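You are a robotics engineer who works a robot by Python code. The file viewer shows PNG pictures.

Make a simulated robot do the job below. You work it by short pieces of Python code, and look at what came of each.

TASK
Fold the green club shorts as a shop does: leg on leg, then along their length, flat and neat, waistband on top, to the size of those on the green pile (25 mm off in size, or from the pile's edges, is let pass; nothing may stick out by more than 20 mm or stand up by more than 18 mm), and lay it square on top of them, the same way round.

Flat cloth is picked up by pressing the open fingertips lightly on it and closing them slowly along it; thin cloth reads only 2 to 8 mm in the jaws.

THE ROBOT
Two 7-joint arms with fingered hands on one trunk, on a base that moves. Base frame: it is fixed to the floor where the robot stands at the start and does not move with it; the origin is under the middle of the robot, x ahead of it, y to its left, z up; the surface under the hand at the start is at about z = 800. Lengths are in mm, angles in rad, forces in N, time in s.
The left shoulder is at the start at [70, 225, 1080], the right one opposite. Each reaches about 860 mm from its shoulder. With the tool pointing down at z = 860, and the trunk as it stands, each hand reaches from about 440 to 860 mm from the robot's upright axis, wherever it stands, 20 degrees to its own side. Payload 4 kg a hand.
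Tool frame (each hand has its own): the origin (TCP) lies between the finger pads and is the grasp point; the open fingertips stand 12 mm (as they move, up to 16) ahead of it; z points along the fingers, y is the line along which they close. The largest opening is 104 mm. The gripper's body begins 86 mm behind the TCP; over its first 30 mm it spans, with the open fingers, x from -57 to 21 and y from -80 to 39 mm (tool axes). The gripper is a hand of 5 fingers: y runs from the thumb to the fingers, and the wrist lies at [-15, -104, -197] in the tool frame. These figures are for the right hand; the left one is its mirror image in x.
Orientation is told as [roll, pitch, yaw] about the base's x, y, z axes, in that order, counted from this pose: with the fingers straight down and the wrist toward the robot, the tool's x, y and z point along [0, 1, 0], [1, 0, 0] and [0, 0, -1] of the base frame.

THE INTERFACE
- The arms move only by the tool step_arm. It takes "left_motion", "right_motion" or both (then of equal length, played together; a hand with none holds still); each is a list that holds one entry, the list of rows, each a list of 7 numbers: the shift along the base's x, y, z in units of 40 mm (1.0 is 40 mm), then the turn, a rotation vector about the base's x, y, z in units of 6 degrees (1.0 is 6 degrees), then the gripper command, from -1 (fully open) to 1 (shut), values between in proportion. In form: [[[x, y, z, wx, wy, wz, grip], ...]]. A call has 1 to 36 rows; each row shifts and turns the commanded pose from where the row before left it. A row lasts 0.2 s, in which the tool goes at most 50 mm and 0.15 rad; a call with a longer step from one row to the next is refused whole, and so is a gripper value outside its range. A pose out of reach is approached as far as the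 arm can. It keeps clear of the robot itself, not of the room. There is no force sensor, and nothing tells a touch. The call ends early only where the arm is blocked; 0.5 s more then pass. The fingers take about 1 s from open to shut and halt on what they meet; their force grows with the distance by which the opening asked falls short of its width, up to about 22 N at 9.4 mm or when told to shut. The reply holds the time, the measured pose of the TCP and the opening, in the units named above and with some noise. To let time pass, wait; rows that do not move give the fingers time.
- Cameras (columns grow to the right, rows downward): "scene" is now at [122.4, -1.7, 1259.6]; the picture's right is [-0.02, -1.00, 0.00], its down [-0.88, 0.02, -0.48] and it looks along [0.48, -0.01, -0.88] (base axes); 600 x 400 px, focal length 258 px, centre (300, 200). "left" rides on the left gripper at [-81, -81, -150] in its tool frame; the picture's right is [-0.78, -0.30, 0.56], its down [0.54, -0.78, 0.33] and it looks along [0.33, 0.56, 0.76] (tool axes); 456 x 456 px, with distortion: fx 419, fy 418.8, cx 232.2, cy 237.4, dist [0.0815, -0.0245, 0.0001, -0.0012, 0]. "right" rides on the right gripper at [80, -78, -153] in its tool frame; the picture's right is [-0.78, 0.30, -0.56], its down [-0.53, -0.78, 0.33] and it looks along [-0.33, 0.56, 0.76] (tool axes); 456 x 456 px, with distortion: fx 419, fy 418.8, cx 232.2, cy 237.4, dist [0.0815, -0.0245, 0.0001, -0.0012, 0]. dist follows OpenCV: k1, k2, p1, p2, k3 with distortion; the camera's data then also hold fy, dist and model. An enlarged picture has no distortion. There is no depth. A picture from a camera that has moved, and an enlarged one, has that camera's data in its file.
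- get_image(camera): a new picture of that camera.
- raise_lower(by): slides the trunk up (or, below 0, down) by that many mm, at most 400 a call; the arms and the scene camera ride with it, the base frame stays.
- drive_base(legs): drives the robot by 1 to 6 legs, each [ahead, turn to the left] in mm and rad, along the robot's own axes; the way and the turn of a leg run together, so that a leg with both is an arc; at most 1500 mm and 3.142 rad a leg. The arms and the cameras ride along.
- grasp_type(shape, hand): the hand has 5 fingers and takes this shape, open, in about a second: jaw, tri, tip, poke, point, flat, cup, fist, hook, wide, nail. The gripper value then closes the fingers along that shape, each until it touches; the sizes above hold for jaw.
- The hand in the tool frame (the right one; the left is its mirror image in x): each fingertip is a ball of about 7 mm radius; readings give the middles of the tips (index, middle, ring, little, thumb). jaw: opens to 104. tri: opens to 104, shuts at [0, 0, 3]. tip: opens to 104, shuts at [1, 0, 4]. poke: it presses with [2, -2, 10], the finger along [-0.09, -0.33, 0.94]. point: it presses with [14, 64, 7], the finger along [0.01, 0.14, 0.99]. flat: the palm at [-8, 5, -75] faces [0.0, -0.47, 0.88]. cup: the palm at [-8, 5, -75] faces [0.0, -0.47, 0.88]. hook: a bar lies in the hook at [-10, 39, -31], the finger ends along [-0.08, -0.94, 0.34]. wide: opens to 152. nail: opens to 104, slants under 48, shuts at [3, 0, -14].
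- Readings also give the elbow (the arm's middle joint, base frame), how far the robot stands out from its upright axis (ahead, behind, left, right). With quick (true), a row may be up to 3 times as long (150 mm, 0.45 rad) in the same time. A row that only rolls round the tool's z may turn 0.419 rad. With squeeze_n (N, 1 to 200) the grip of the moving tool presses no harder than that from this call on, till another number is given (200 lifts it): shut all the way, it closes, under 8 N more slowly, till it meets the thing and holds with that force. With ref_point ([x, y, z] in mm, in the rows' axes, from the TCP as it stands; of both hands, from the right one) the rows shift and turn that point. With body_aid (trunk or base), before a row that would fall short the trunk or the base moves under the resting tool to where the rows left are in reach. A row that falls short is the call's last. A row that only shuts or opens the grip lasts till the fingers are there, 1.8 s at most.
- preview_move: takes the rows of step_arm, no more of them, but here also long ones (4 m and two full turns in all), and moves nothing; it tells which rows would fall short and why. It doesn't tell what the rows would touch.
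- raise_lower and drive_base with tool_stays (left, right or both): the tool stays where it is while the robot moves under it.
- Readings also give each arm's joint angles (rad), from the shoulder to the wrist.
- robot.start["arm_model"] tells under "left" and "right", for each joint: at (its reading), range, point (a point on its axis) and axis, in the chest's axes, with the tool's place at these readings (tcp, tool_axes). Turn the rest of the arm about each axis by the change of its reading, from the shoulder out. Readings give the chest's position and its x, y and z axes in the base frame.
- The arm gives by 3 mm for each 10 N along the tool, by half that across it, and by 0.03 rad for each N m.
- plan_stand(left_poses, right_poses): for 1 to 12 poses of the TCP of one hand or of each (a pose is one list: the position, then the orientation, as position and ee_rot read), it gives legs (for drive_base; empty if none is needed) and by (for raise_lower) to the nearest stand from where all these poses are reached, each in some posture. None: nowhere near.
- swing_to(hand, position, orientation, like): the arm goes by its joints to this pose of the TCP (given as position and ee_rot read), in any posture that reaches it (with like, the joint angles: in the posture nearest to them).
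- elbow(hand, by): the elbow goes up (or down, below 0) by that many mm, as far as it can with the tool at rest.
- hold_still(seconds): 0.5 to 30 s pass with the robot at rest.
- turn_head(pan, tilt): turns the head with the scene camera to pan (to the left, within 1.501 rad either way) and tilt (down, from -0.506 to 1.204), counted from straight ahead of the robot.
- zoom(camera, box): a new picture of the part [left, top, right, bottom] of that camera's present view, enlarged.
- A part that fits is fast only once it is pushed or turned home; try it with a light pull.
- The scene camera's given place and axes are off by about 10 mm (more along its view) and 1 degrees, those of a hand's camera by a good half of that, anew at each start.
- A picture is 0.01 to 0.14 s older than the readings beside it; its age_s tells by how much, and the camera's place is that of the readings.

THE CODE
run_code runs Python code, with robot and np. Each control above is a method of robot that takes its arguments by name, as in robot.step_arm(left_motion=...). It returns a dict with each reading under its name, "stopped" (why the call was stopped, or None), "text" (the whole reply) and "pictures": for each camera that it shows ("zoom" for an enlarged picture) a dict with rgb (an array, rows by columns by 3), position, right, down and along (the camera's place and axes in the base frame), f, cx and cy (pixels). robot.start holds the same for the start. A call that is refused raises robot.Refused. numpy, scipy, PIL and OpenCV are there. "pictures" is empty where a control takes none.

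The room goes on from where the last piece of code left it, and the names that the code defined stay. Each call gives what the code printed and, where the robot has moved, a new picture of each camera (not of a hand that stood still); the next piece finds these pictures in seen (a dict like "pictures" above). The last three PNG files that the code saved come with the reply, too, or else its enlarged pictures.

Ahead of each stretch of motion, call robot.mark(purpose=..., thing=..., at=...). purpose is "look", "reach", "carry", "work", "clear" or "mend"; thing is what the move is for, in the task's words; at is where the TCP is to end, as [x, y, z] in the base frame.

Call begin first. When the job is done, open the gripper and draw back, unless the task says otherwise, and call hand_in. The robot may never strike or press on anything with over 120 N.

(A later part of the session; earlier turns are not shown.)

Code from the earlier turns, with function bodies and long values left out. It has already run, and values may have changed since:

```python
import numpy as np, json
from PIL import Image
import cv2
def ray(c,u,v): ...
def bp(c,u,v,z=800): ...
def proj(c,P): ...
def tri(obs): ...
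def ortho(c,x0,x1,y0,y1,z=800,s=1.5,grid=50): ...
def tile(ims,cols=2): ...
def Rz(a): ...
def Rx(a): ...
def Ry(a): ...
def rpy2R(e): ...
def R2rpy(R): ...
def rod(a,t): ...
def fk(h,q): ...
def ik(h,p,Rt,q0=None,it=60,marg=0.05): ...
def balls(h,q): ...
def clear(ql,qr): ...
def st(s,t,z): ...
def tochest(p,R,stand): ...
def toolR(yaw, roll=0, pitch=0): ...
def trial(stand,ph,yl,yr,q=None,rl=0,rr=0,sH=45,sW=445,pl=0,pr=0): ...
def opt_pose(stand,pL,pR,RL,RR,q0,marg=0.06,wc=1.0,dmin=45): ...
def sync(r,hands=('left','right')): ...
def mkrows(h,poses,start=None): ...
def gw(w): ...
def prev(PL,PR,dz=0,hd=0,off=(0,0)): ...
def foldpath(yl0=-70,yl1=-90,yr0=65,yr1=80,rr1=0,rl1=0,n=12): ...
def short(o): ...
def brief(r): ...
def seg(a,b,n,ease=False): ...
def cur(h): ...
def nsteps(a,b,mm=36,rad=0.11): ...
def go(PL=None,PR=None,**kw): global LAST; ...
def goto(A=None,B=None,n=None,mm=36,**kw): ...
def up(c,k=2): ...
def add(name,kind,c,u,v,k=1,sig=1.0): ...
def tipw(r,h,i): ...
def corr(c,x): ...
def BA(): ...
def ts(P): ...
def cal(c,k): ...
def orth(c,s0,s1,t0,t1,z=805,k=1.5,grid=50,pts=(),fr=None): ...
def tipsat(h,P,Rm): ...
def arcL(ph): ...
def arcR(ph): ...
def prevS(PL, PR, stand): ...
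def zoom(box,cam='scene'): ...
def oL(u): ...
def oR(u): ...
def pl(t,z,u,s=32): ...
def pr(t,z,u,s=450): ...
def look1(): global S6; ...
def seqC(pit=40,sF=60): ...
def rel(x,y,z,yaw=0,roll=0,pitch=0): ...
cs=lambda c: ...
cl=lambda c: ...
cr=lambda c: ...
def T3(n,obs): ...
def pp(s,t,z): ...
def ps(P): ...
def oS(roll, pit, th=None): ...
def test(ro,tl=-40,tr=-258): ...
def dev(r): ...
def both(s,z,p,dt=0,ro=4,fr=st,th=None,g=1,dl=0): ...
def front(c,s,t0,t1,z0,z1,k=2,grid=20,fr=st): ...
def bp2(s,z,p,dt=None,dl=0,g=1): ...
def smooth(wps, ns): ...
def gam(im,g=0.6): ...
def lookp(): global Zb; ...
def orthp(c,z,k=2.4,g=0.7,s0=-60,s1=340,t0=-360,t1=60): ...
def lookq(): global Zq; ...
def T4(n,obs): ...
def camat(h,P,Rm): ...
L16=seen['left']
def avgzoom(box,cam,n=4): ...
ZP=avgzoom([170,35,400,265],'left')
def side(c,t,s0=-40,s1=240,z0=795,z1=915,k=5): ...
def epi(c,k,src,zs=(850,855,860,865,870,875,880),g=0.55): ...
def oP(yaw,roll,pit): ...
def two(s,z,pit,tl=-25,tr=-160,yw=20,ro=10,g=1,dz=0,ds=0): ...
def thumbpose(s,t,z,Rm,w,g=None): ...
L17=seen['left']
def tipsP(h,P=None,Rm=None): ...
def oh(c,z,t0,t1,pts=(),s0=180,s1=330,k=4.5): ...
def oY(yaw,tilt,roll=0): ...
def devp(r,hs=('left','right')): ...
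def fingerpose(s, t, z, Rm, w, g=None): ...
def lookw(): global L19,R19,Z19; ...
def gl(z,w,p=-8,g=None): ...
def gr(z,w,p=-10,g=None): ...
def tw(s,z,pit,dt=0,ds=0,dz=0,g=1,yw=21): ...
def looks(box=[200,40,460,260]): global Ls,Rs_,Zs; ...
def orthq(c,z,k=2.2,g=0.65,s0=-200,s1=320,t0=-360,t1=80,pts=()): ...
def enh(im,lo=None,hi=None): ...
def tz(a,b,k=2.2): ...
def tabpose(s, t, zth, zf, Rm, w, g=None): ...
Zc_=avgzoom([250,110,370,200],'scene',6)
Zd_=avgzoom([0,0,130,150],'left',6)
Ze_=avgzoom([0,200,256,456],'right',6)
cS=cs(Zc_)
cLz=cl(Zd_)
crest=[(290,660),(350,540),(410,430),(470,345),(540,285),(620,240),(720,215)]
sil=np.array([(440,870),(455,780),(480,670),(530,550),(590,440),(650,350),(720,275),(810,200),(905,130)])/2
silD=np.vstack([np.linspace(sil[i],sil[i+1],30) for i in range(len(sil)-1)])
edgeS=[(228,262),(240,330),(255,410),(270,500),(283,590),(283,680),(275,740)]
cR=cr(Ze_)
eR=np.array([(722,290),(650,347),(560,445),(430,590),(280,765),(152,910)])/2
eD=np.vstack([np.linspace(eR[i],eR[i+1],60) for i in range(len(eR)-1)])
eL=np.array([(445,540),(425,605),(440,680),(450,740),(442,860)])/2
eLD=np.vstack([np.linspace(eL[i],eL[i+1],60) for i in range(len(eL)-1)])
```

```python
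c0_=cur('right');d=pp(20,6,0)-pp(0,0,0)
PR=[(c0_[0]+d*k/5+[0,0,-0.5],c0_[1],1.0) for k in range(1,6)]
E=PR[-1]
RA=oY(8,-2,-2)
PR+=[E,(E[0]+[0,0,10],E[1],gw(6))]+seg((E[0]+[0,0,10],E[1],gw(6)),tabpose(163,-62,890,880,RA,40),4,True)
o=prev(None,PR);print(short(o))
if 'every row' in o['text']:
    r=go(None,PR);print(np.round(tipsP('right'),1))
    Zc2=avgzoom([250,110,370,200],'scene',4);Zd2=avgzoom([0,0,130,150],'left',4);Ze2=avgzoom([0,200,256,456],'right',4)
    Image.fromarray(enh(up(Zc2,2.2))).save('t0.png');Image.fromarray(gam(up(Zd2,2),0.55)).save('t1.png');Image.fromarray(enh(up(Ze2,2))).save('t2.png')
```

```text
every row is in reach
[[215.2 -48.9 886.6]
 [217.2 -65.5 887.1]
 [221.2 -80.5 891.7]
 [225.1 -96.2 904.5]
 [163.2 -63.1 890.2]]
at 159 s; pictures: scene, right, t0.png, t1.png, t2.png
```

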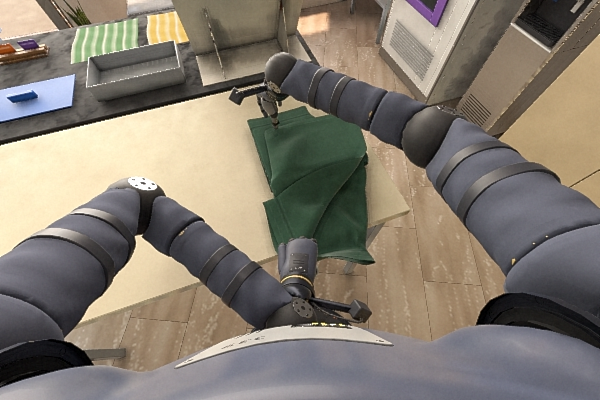

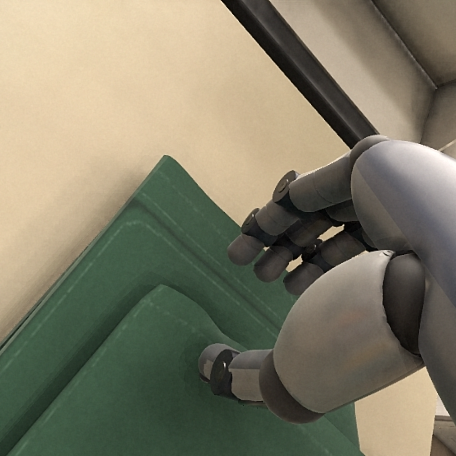

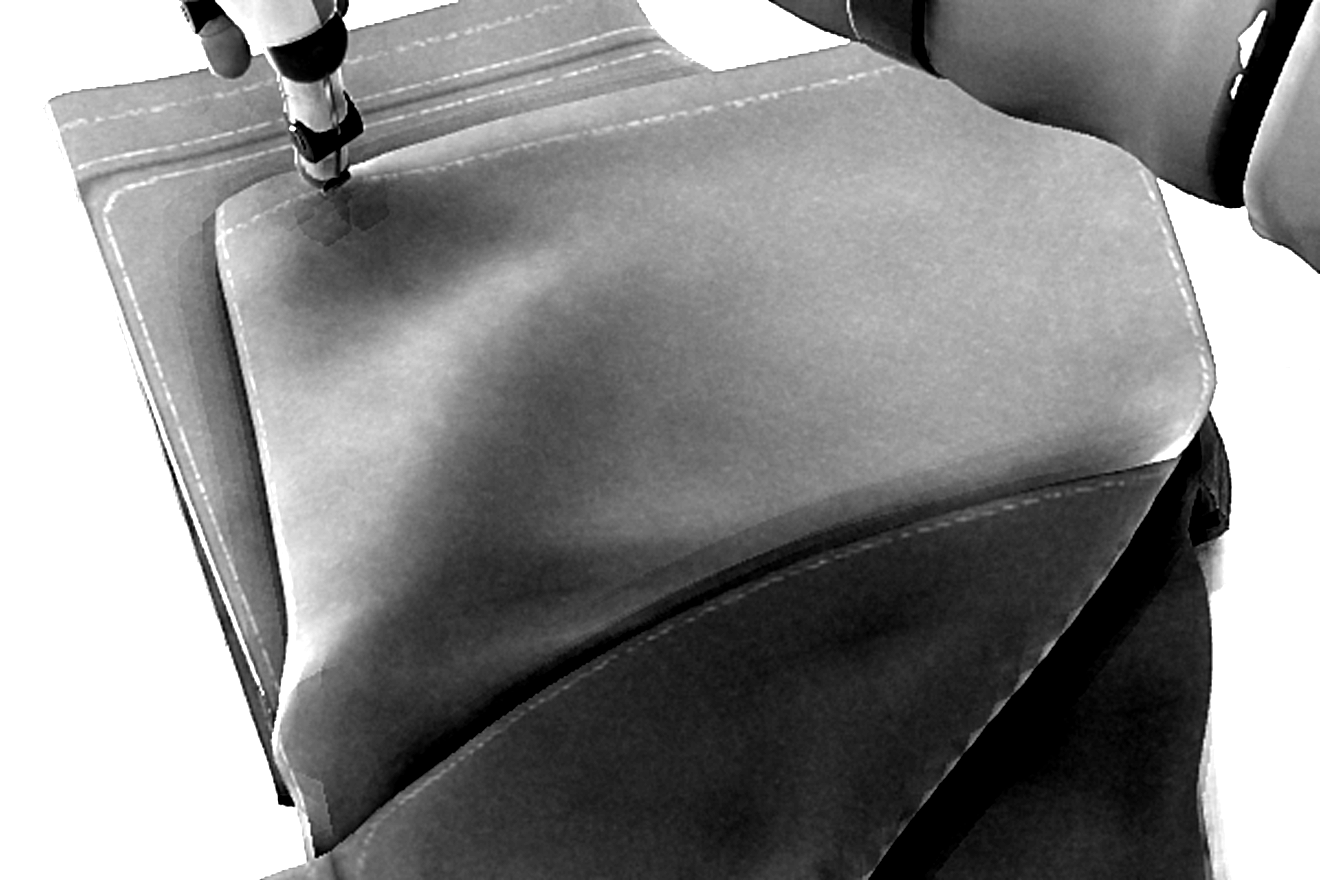

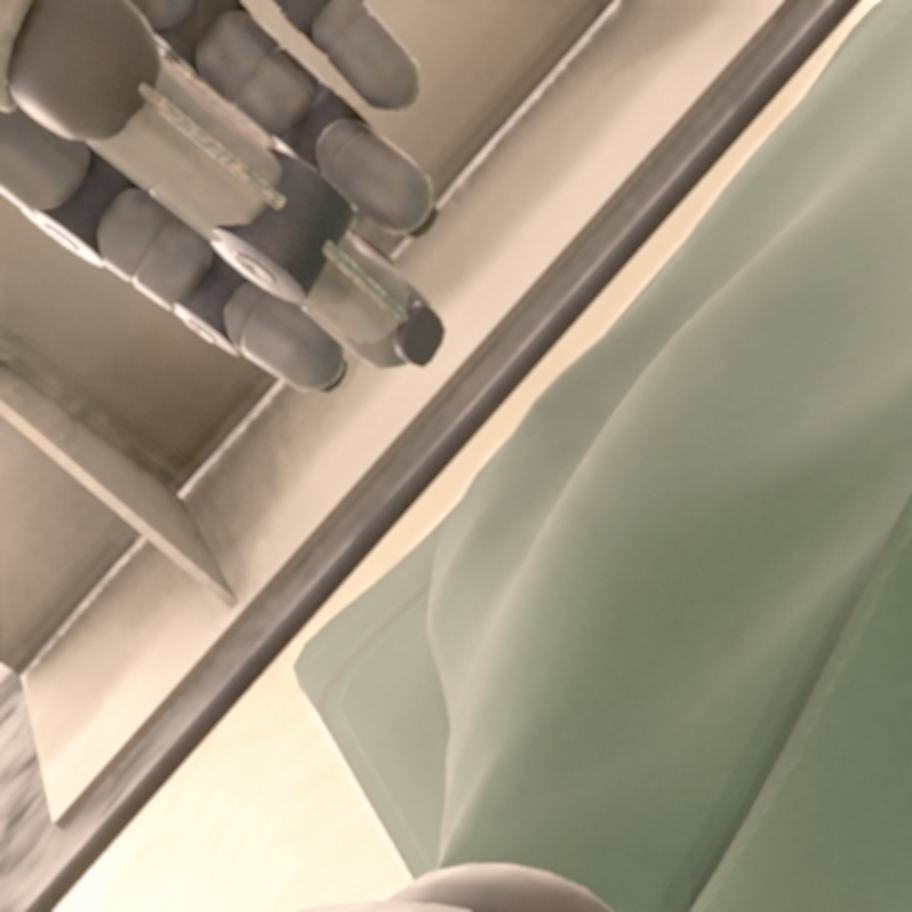

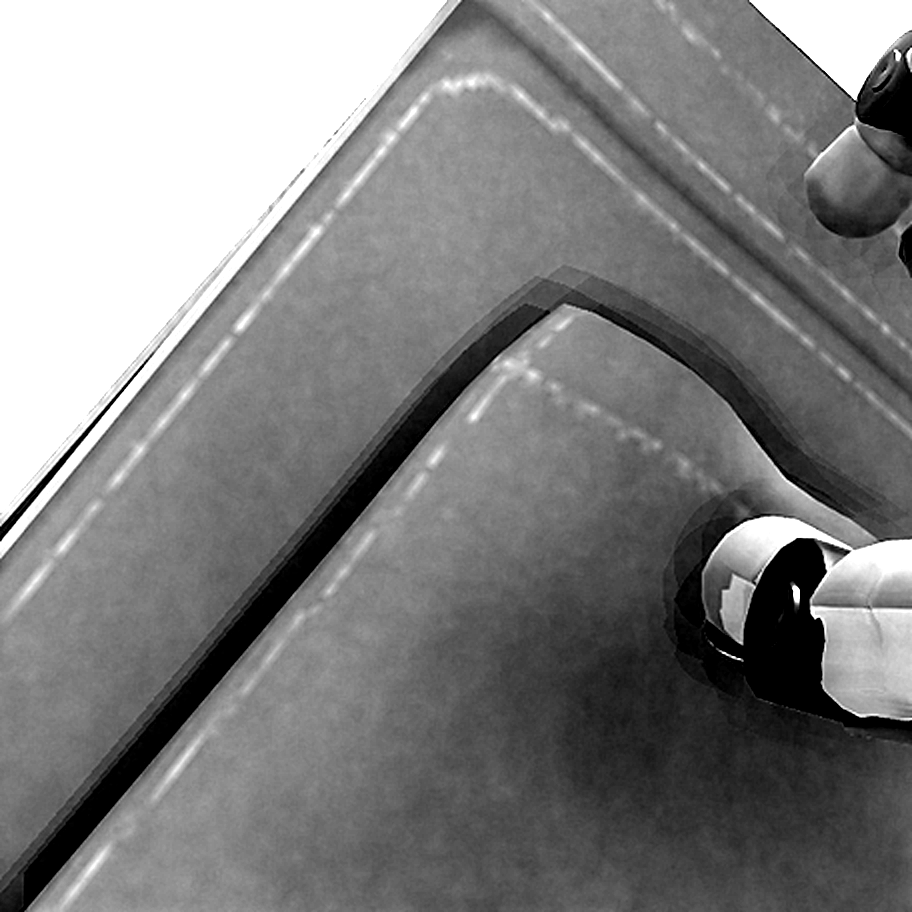

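```python
cS=cs(Zc2);cR=cr(Ze2)
for a,b in (((220,205),(566,303)),((224,232),(512,368))):
    P,e=tri([(cS,a[0]/2.2,a[1]/2.2),(cR,b[0]/2,b[1]/2)]);print(np.round(ps(P),1),e)
Rn=robot.get_image(camera='right')['pictures']['right']
Image.fromarray(tile([oh(cr(Rn),857,-160,20,pts=[(158,-62)],s0=110,s1=250,k=4),oh(cS,857,-160,20,pts=[(158,-62)],s0=110,s1=250,k=4)])).save('t1.png')
```

```text
[191.  -32.8 855.1] [array([-0.4,  0.3]), array([1.3, 0.3])]
[177.6 -30.8 857.8] [array([-0.3,  0.2]), array([1. , 0.3])]
at 159 s; pictures: t1.png
```

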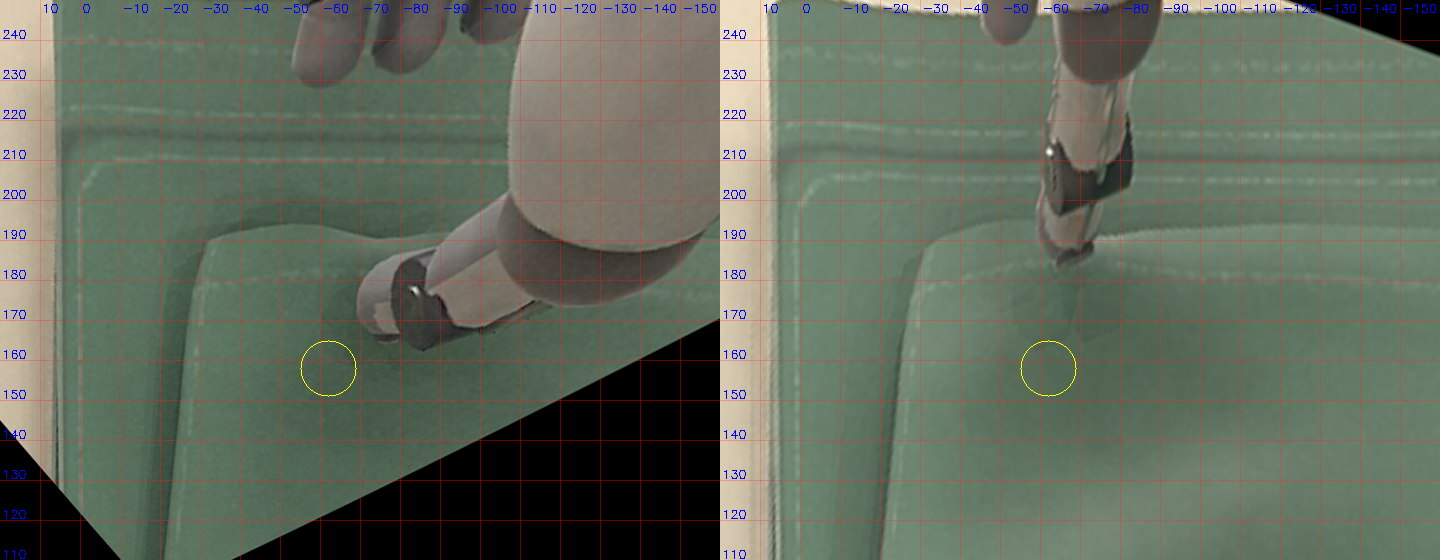

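```python
RA=oY(8,-3.2,-2)
T=tabpose(153,-62,858.3,800,RA,44)
PR=seg(cur('right'),T,5,True)+[T]
r=go(None,PR,squeeze_n=14);print(r['right_gripper_width'],r['right_fingertips']);print(np.round(tipsP('right'),1))
print(np.round(tipsP('right',T[0],T[1]),1))
```

```text
43.2 [[6.5, 29.2, 4.0], [-10.8, 29.9, 3.7], [-26.9, 28.8, 0.1], [-42.6, 31.0, -12.0], [-0.1, -28.7, 3.8]]
[[209.7 -46.6 856. ]
 [212.8 -63.6 857. ]
 [214.1 -79.5 861.2]
 [219.1 -94.2 873.8]
 [153.3 -61.  859.5]]
[[209.6 -47.5 853.4]
 [212.7 -64.5 854.3]
 [214.1 -80.5 858.5]
 [219.1 -95.2 871. ]
 [153.3 -62.1 857.1]]
at 160 s; pictures: scene, right
```

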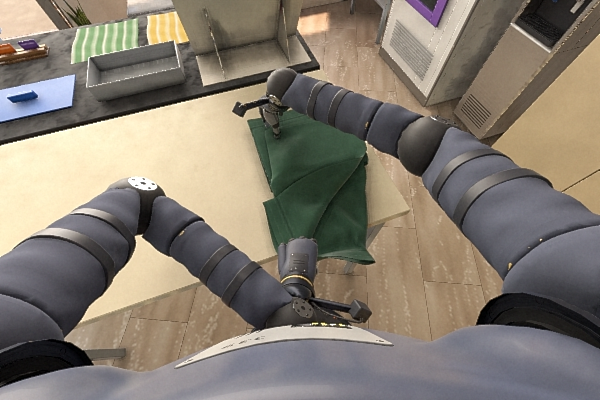

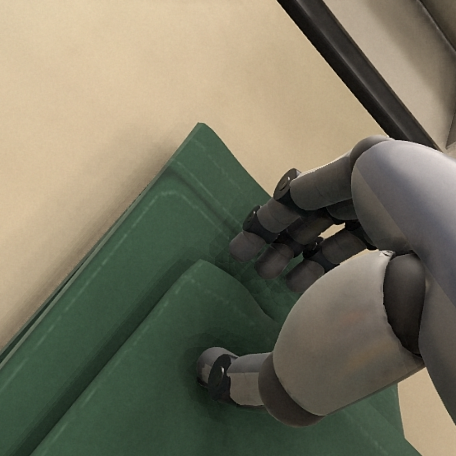

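```python
PR=[tabpose(153,-62,858.0,800,oY(8,-3.2,-2),w) for w in (39,34,29,24,19,14,9,4)]+[tabpose(153,-62,858.5,800,RA,3,1.0)]*3
r=go(None,PR);print(r['right_gripper_width'],r['right_fingertips']);print(np.round(tipsP('right'),1))
Za=avgzoom([252,108,312,148],'scene',4);Zb=avgzoom([150,220,330,400],'right',4)
Image.fromarray(gam(up(Za,1.5),0.5)).save('t0.png');Image.fromarray(gam(up(Zb,1.5),0.5)).save('t1.png')
```

```text
5.4 [[6.0, 11.0, 4.4], [-11.0, 8.7, 2.8], [-27.1, 6.0, -0.4], [-42.5, 8.5, -12.3], [0.9, -2.8, -0.2]]
[[ 172.2  -52.8  856.9]
 [ 172.3  -69.8  859.3]
 [ 172.1  -86.   863.2]
 [ 177.2 -100.4  875.6]
 [ 159.4  -59.5  862.4]]
at 163 s; pictures: scene, right, t0.png, t1.png
```

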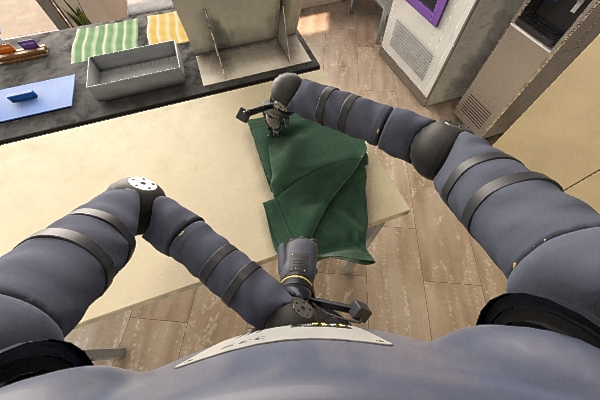

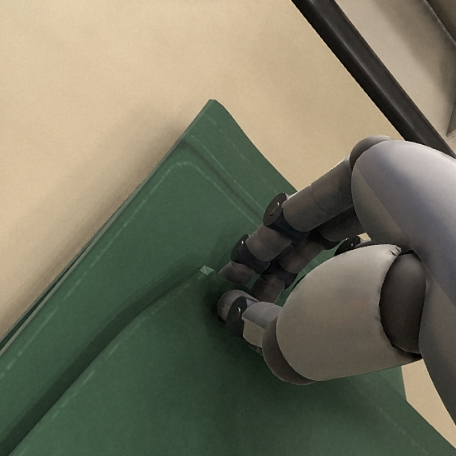

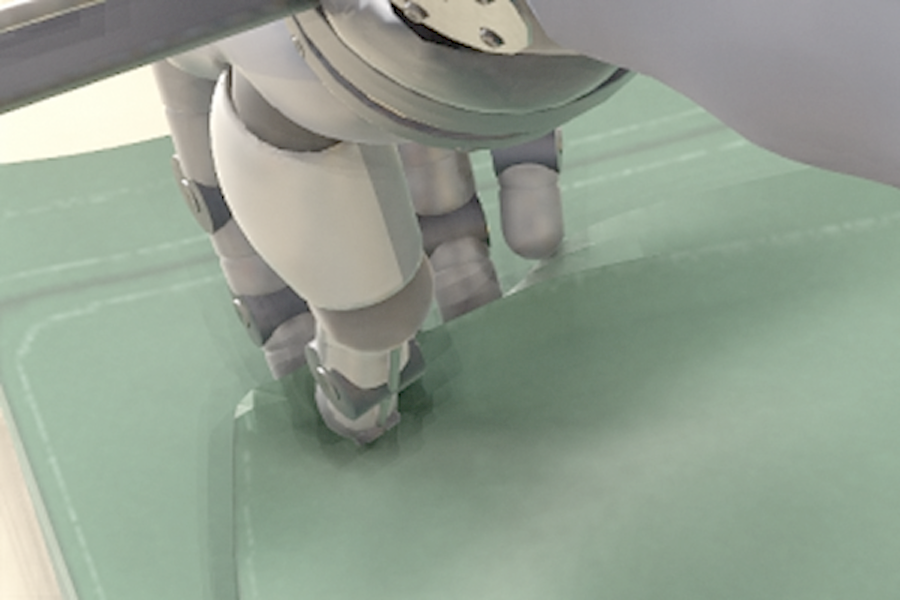

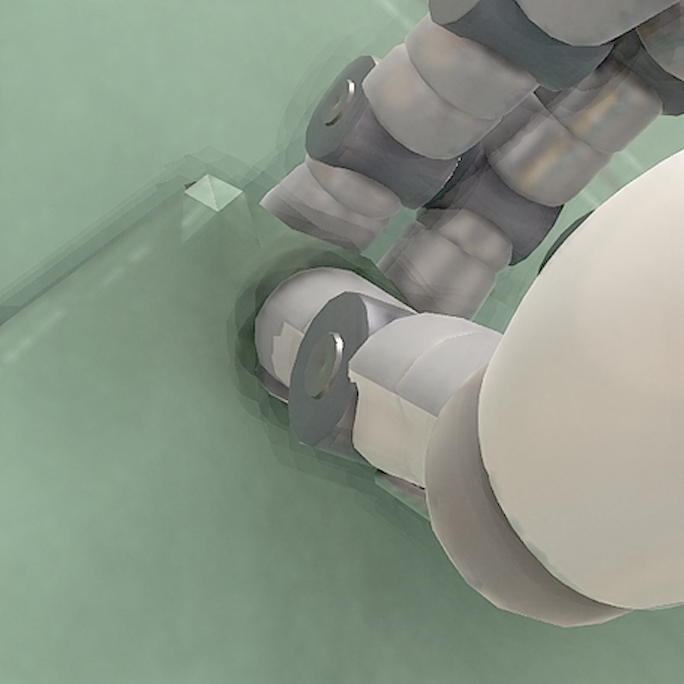

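```python
c0_=cur('right');P0=ps(c0_[0]);print(P0)
W=[c0_,(pp(P0[0],P0[1],P0[2]+16),c0_[1],1.0),(pp(P0[0]-26,P0[1]-38,P0[2]+62),oY(15,0,-2),1.0)]
r=go(None,smooth(W,[3,5]));print(r['right_gripper_width'],r['right_fingertips']);print(np.round(tipsP('right'),1))
looks([240,90,380,200])
```

```text
[161.53516158 -60.70883083 860.61988181]
3.9 [[7.0, 10.0, 3.8], [-11.2, 7.5, 3.0], [-27.0, 4.1, 0.9], [-43.0, 5.6, -11.8], [0.3, -3.5, 0.5]]
[[ 144.   -88.7  918.5]
 [ 146.4 -106.9  920. ]
 [ 147.2 -123.   922.7]
 [ 152.7 -137.5  936. ]
 [ 132.7  -98.6  922.1]]
at 165 s; pictures: scene, right, t0.png, t1.png
```

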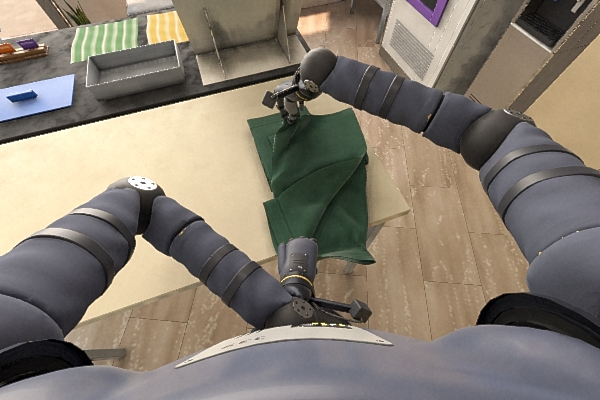

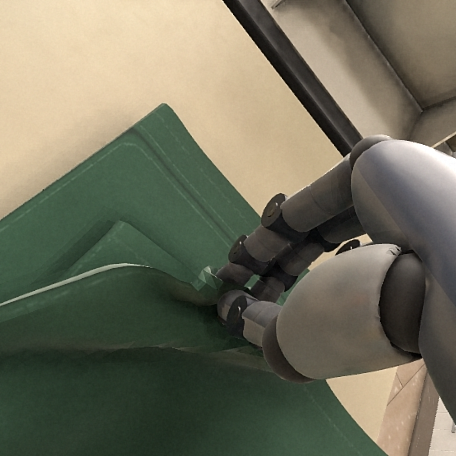

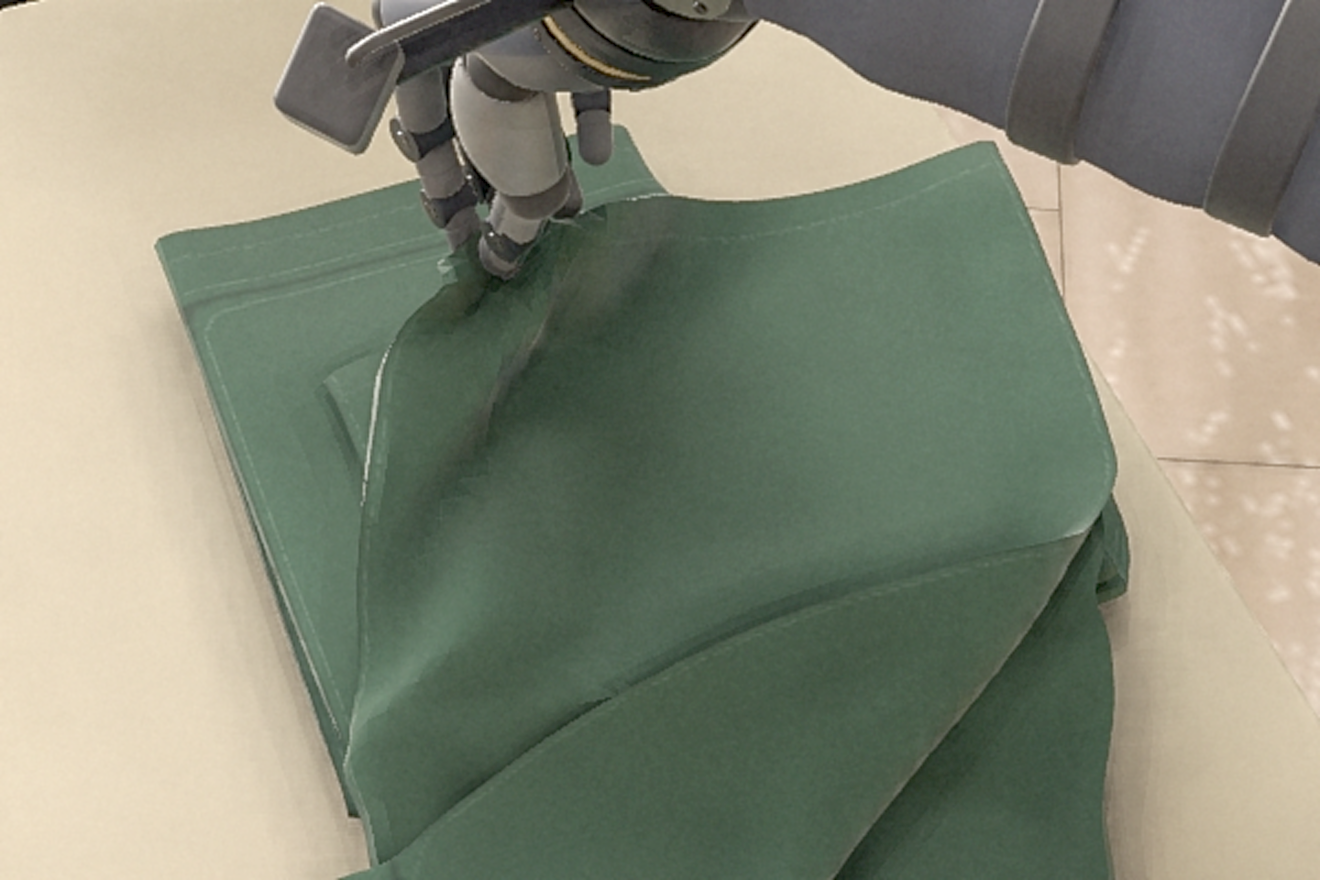

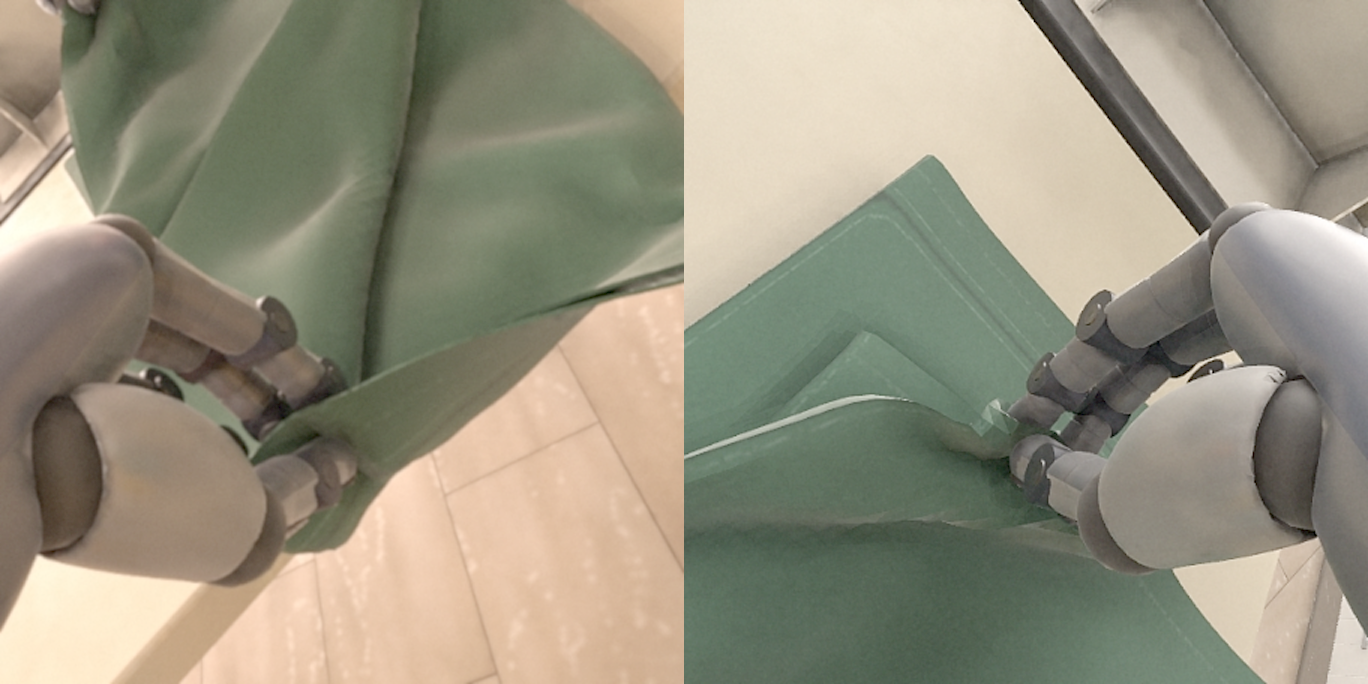

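```python
cS=cs(Zs);cR=cr(Rs_)
P,e=tri([(cS,325/2.2,380/2.2),(cR,120,222)]);print(np.round(ps(P),1),e)
Zr=avgzoom([0,160,240,400],'right',6)
Image.fromarray(enh(up(Zr,2))).save('t0.png')
Image.fromarray(tile([oh(cR,853,-200,20,s0=20,s1=250,k=3.2),oh(cS,853,-200,20,s0=20,s1=250,k=3.2)])).save('t1.png')
Zd3=avgzoom([0,0,170,170],'left',4);Image.fromarray(gam(up(Zd3,2),0.55)).save('t2.png')
```

```text
[161.6 -35.4 855.1] [array([1.3, 0.2]), array([-0.6, -1.6])]
at 165 s; pictures: t0.png, t1.png, t2.png
```

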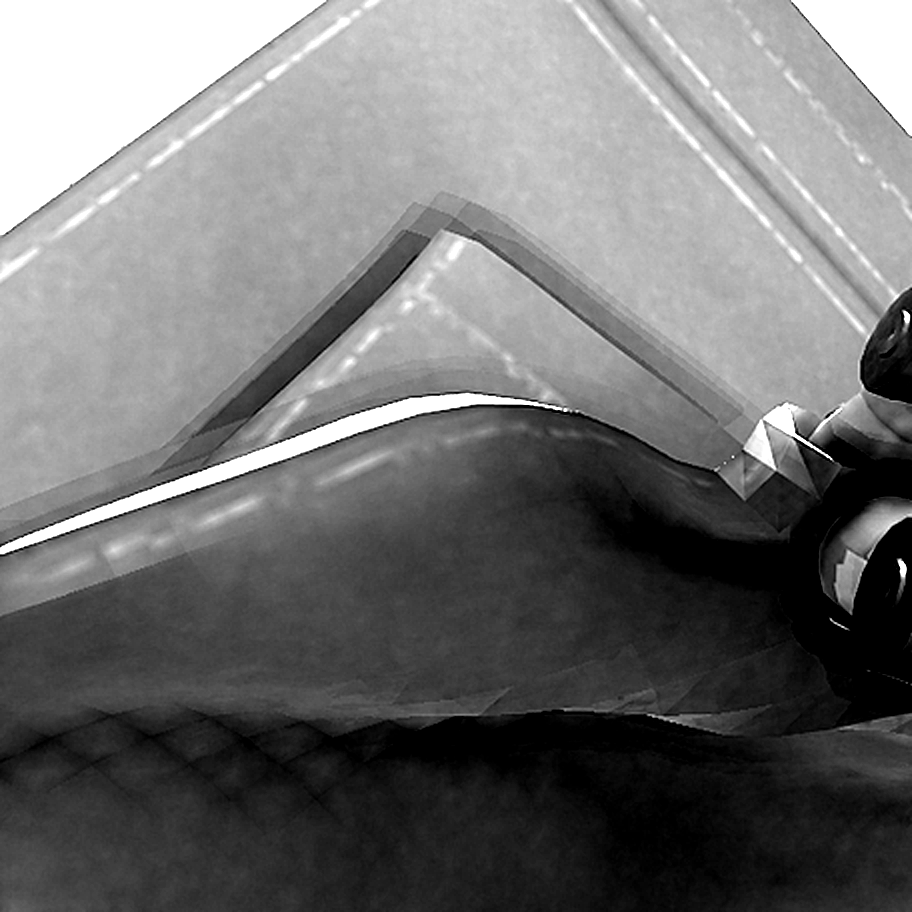

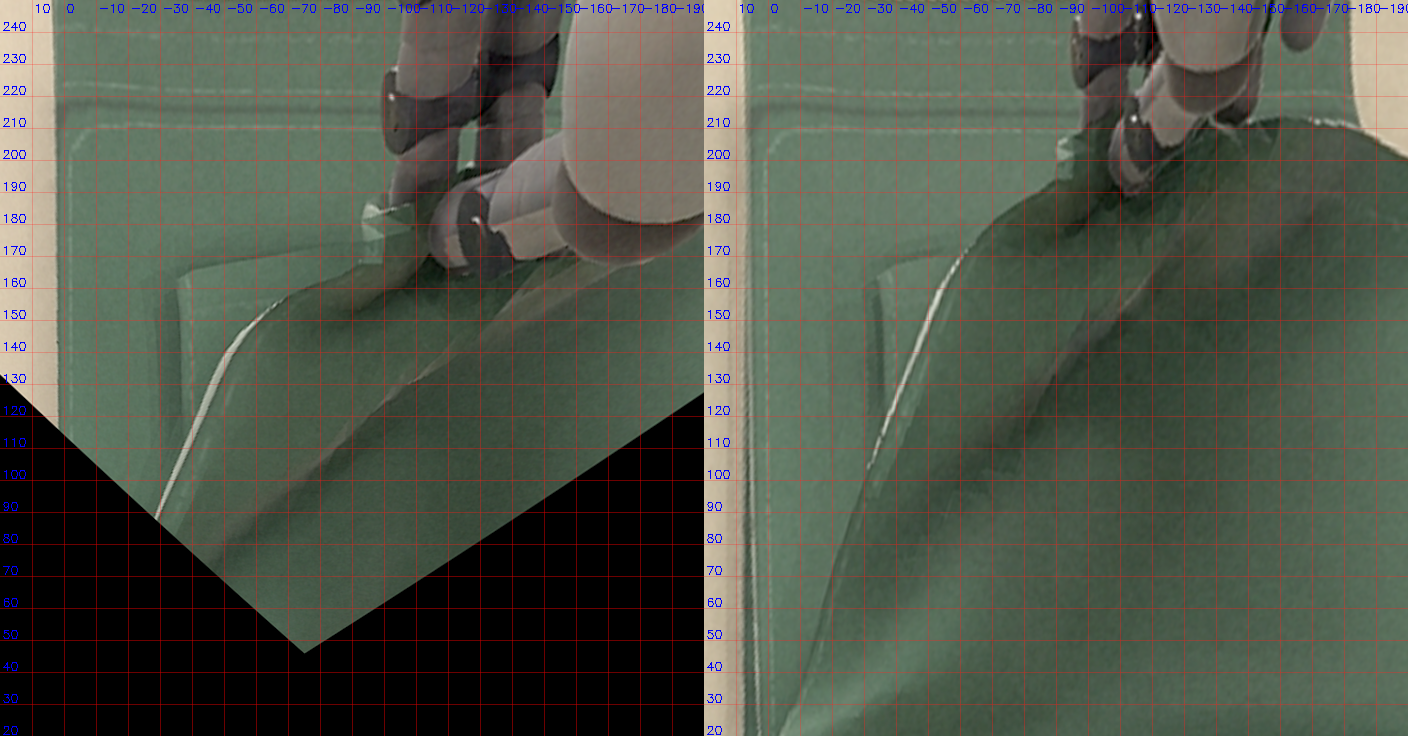

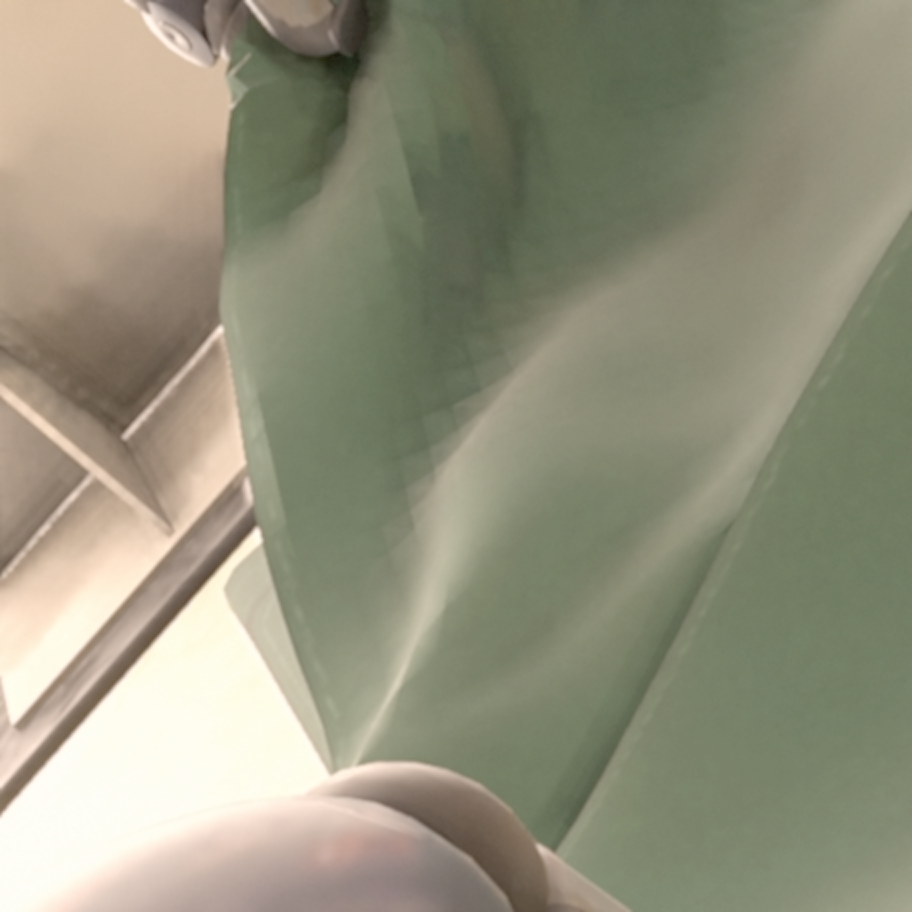

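```python
TH_=np.array([0.3,-3.5,0.5])
def held(s,t,z,Rm): return (pp(s,t,z)-Rm@TH_,Rm,1.0)
R1_=oY(18,0,-1);R2_=oY(8,0,-1)
D0=held(126,-66,860.0,R1_)
PR=smooth([cur('right'),held(124,-68,882,R1_),D0],[4,4])+[D0]
r=go(None,PR);print(r['right_gripper_width'],r['right_fingertips']);print(np.round(tipsP('right'),1));print(np.round(tipsP('right',D0[0],D0[1]),1))
looks([240,90,380,200])
```

```text
3.9 [[7.0, 10.0, 3.8], [-11.4, 7.4, 2.8], [-27.1, 3.0, -1.0], [-43.0, 5.6, -11.8], [0.3, -3.5, 0.5]]
[[ 137.2  -54.1  861.3]
 [ 140.4  -72.4  862.6]
 [ 141.   -88.6  866.7]
 [ 148.3 -102.8  877.8]
 [ 126.4  -64.6  864.7]]
[[ 136.8  -55.5  856.6]
 [ 140.   -73.8  857.9]
 [ 140.6  -90.   862. ]
 [ 148.  -104.2  873.1]
 [ 126.   -66.   860. ]]
at 167 s; pictures: scene, right, t0.png, t1.png
```

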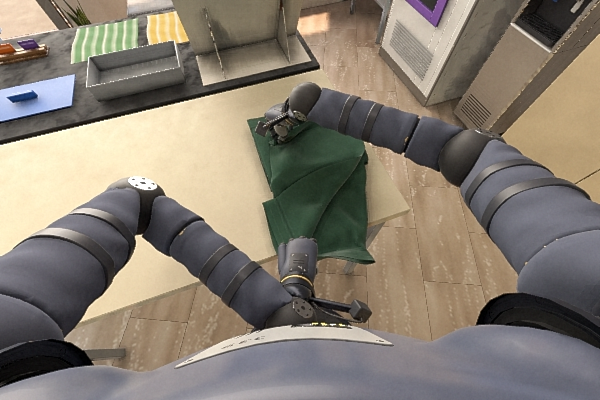

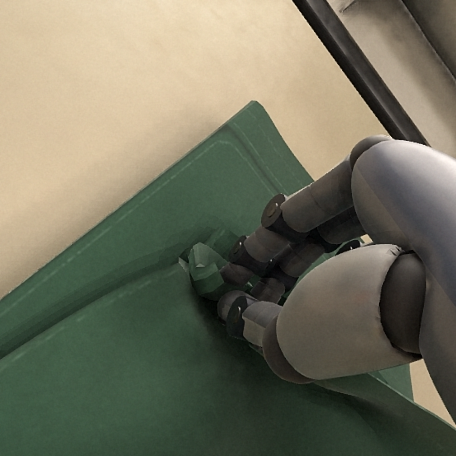

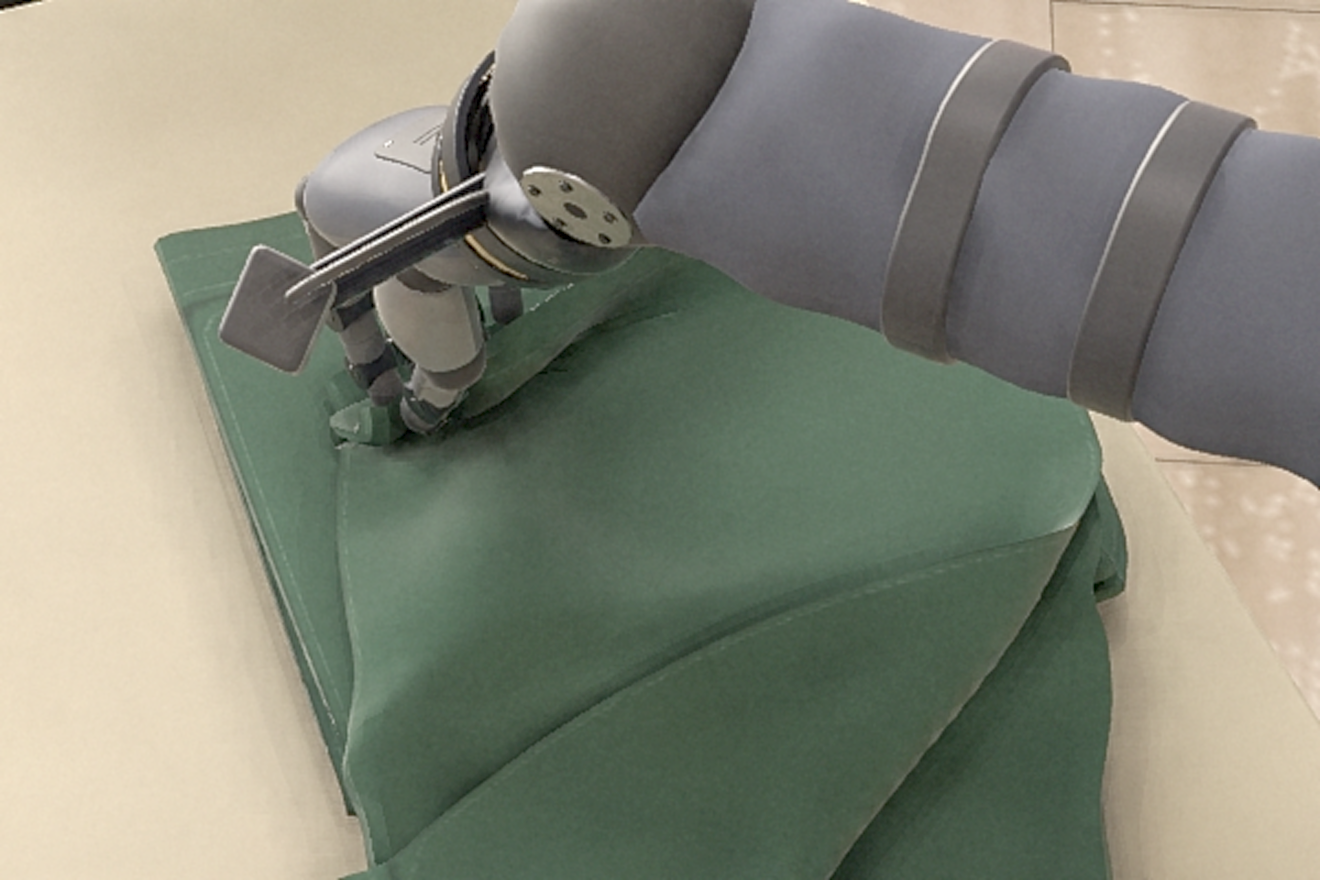

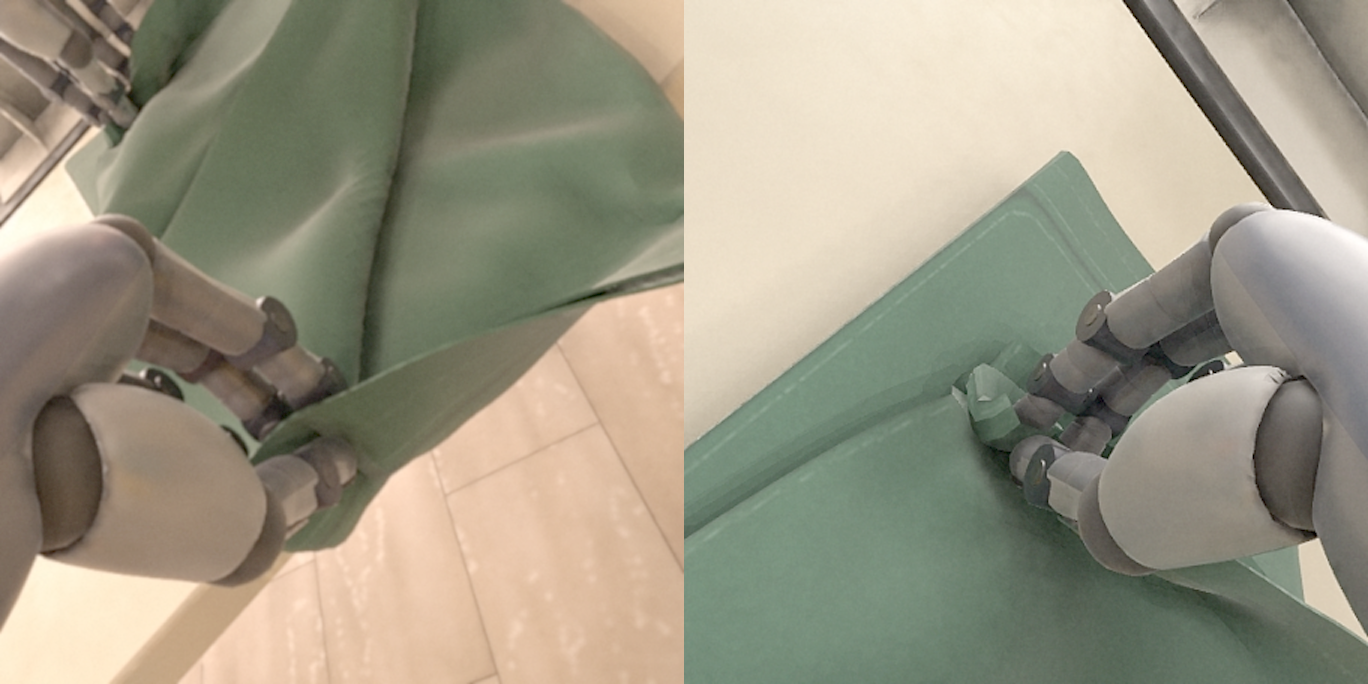

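```python
MI_=np.array([-11.4,7.4,2.8])
def bymid(s,t,z,Rm): return (pp(s,t,z)-Rm@MI_,Rm,1.0)
R1_=oY(16,-9,15);R2_=oY(7,-9,15)
D0=bymid(143,-70,858.5,R1_);D1=bymid(174,-66,858.5,R2_)
PR=smooth([cur('right'),bymid(142,-71,868,oY(17,-6,10)),D0],[3,2])+[D0]
print(short(prev(None,PR+seg(D0,D1,6))))
r=go(None,PR);print(r['right_gripper_width'],r['right_fingertips']);print(np.round(tipsP('right'),1));print(np.round(tipsP('right',D0[0],D0[1]),1))
looks([240,90,380,200])
```

```text
every row is in reach
2.4 [[6.4, 10.1, 3.8], [-11.4, 6.1, 2.8], [-27.1, 1.1, -0.8], [-42.4, 5.3, -11.9], [0.2, -2.2, 1.5]]
[[ 141.2  -51.3  863.3]
 [ 141.6  -69.4  860.3]
 [ 141.2  -86.2  860.6]
 [ 151.1 -101.7  866.6]
 [ 131.4  -61.   865.9]]
[[ 141.3  -52.3  861.7]
 [ 141.8  -70.4  858.7]
 [ 141.4  -87.2  858.9]
 [ 151.2 -102.7  864.9]
 [ 131.5  -62.   864.2]]
at 169 s; pictures: scene, right, t0.png, t1.png
```

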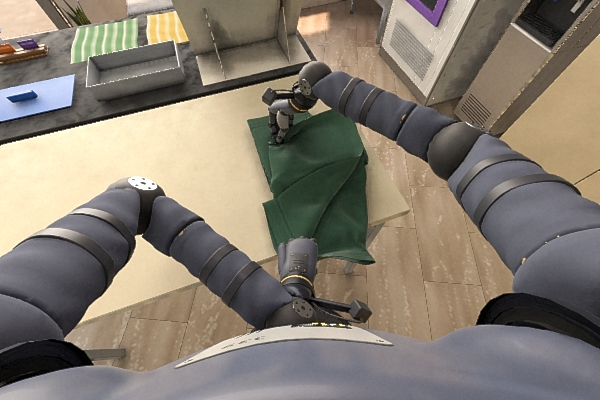

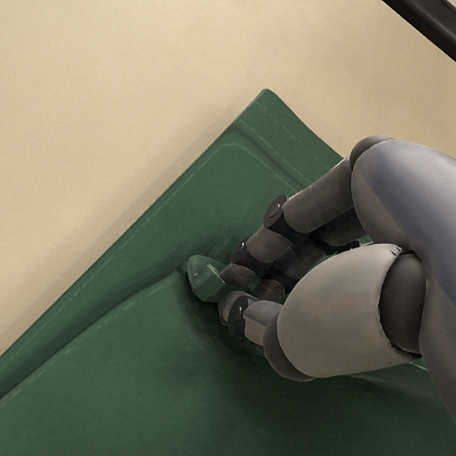

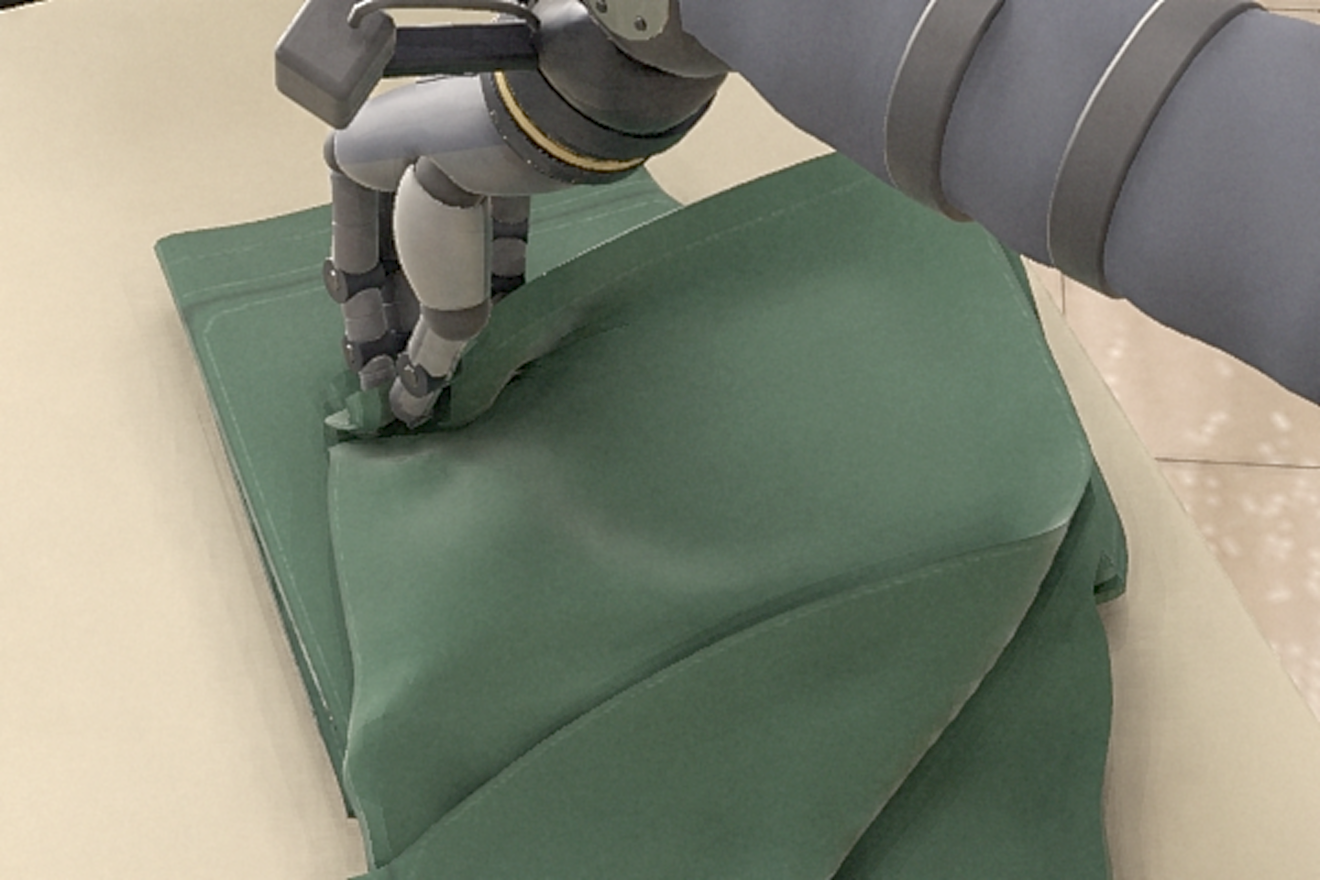

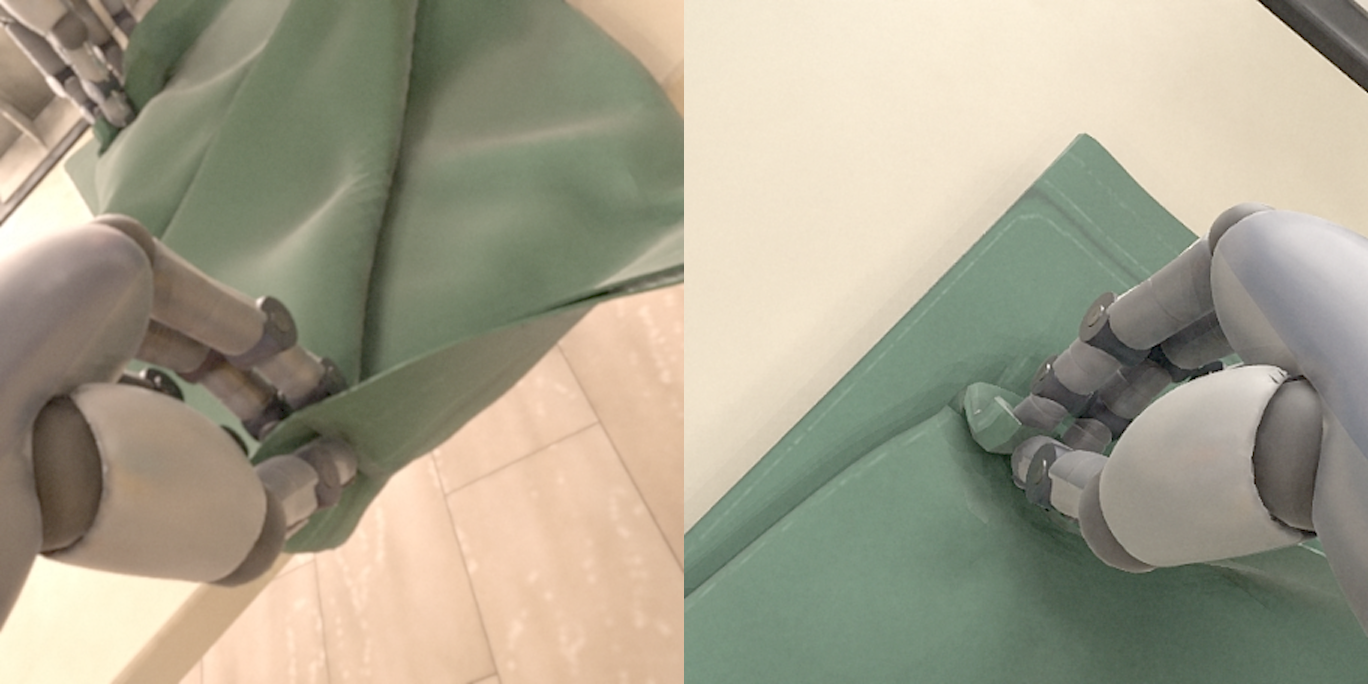

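```python
Zs0=Zs;Ls0=Ls
Dh=seg(D0,D1,2)[0]
r=go(None,seg(D0,Dh,4));print(r['right_gripper_width'],r['right_fingertips']);print(np.round(tipsP('right'),1))
looks([240,90,380,200])
```

```text
2.4 [[6.4, 10.1, 3.8], [-11.4, 6.1, 2.8], [-27.3, 1.7, -0.3], [-42.4, 5.3, -11.9], [0.2, -2.2, 1.5]]
[[157.2 -48.6 863.4]
 [156.2 -66.6 860.4]
 [155.  -83.4 860. ]
 [163.1 -99.7 866.6]
 [146.7 -57.5 866. ]]
at 170 s; pictures: scene, right, t0.png, t1.png
```

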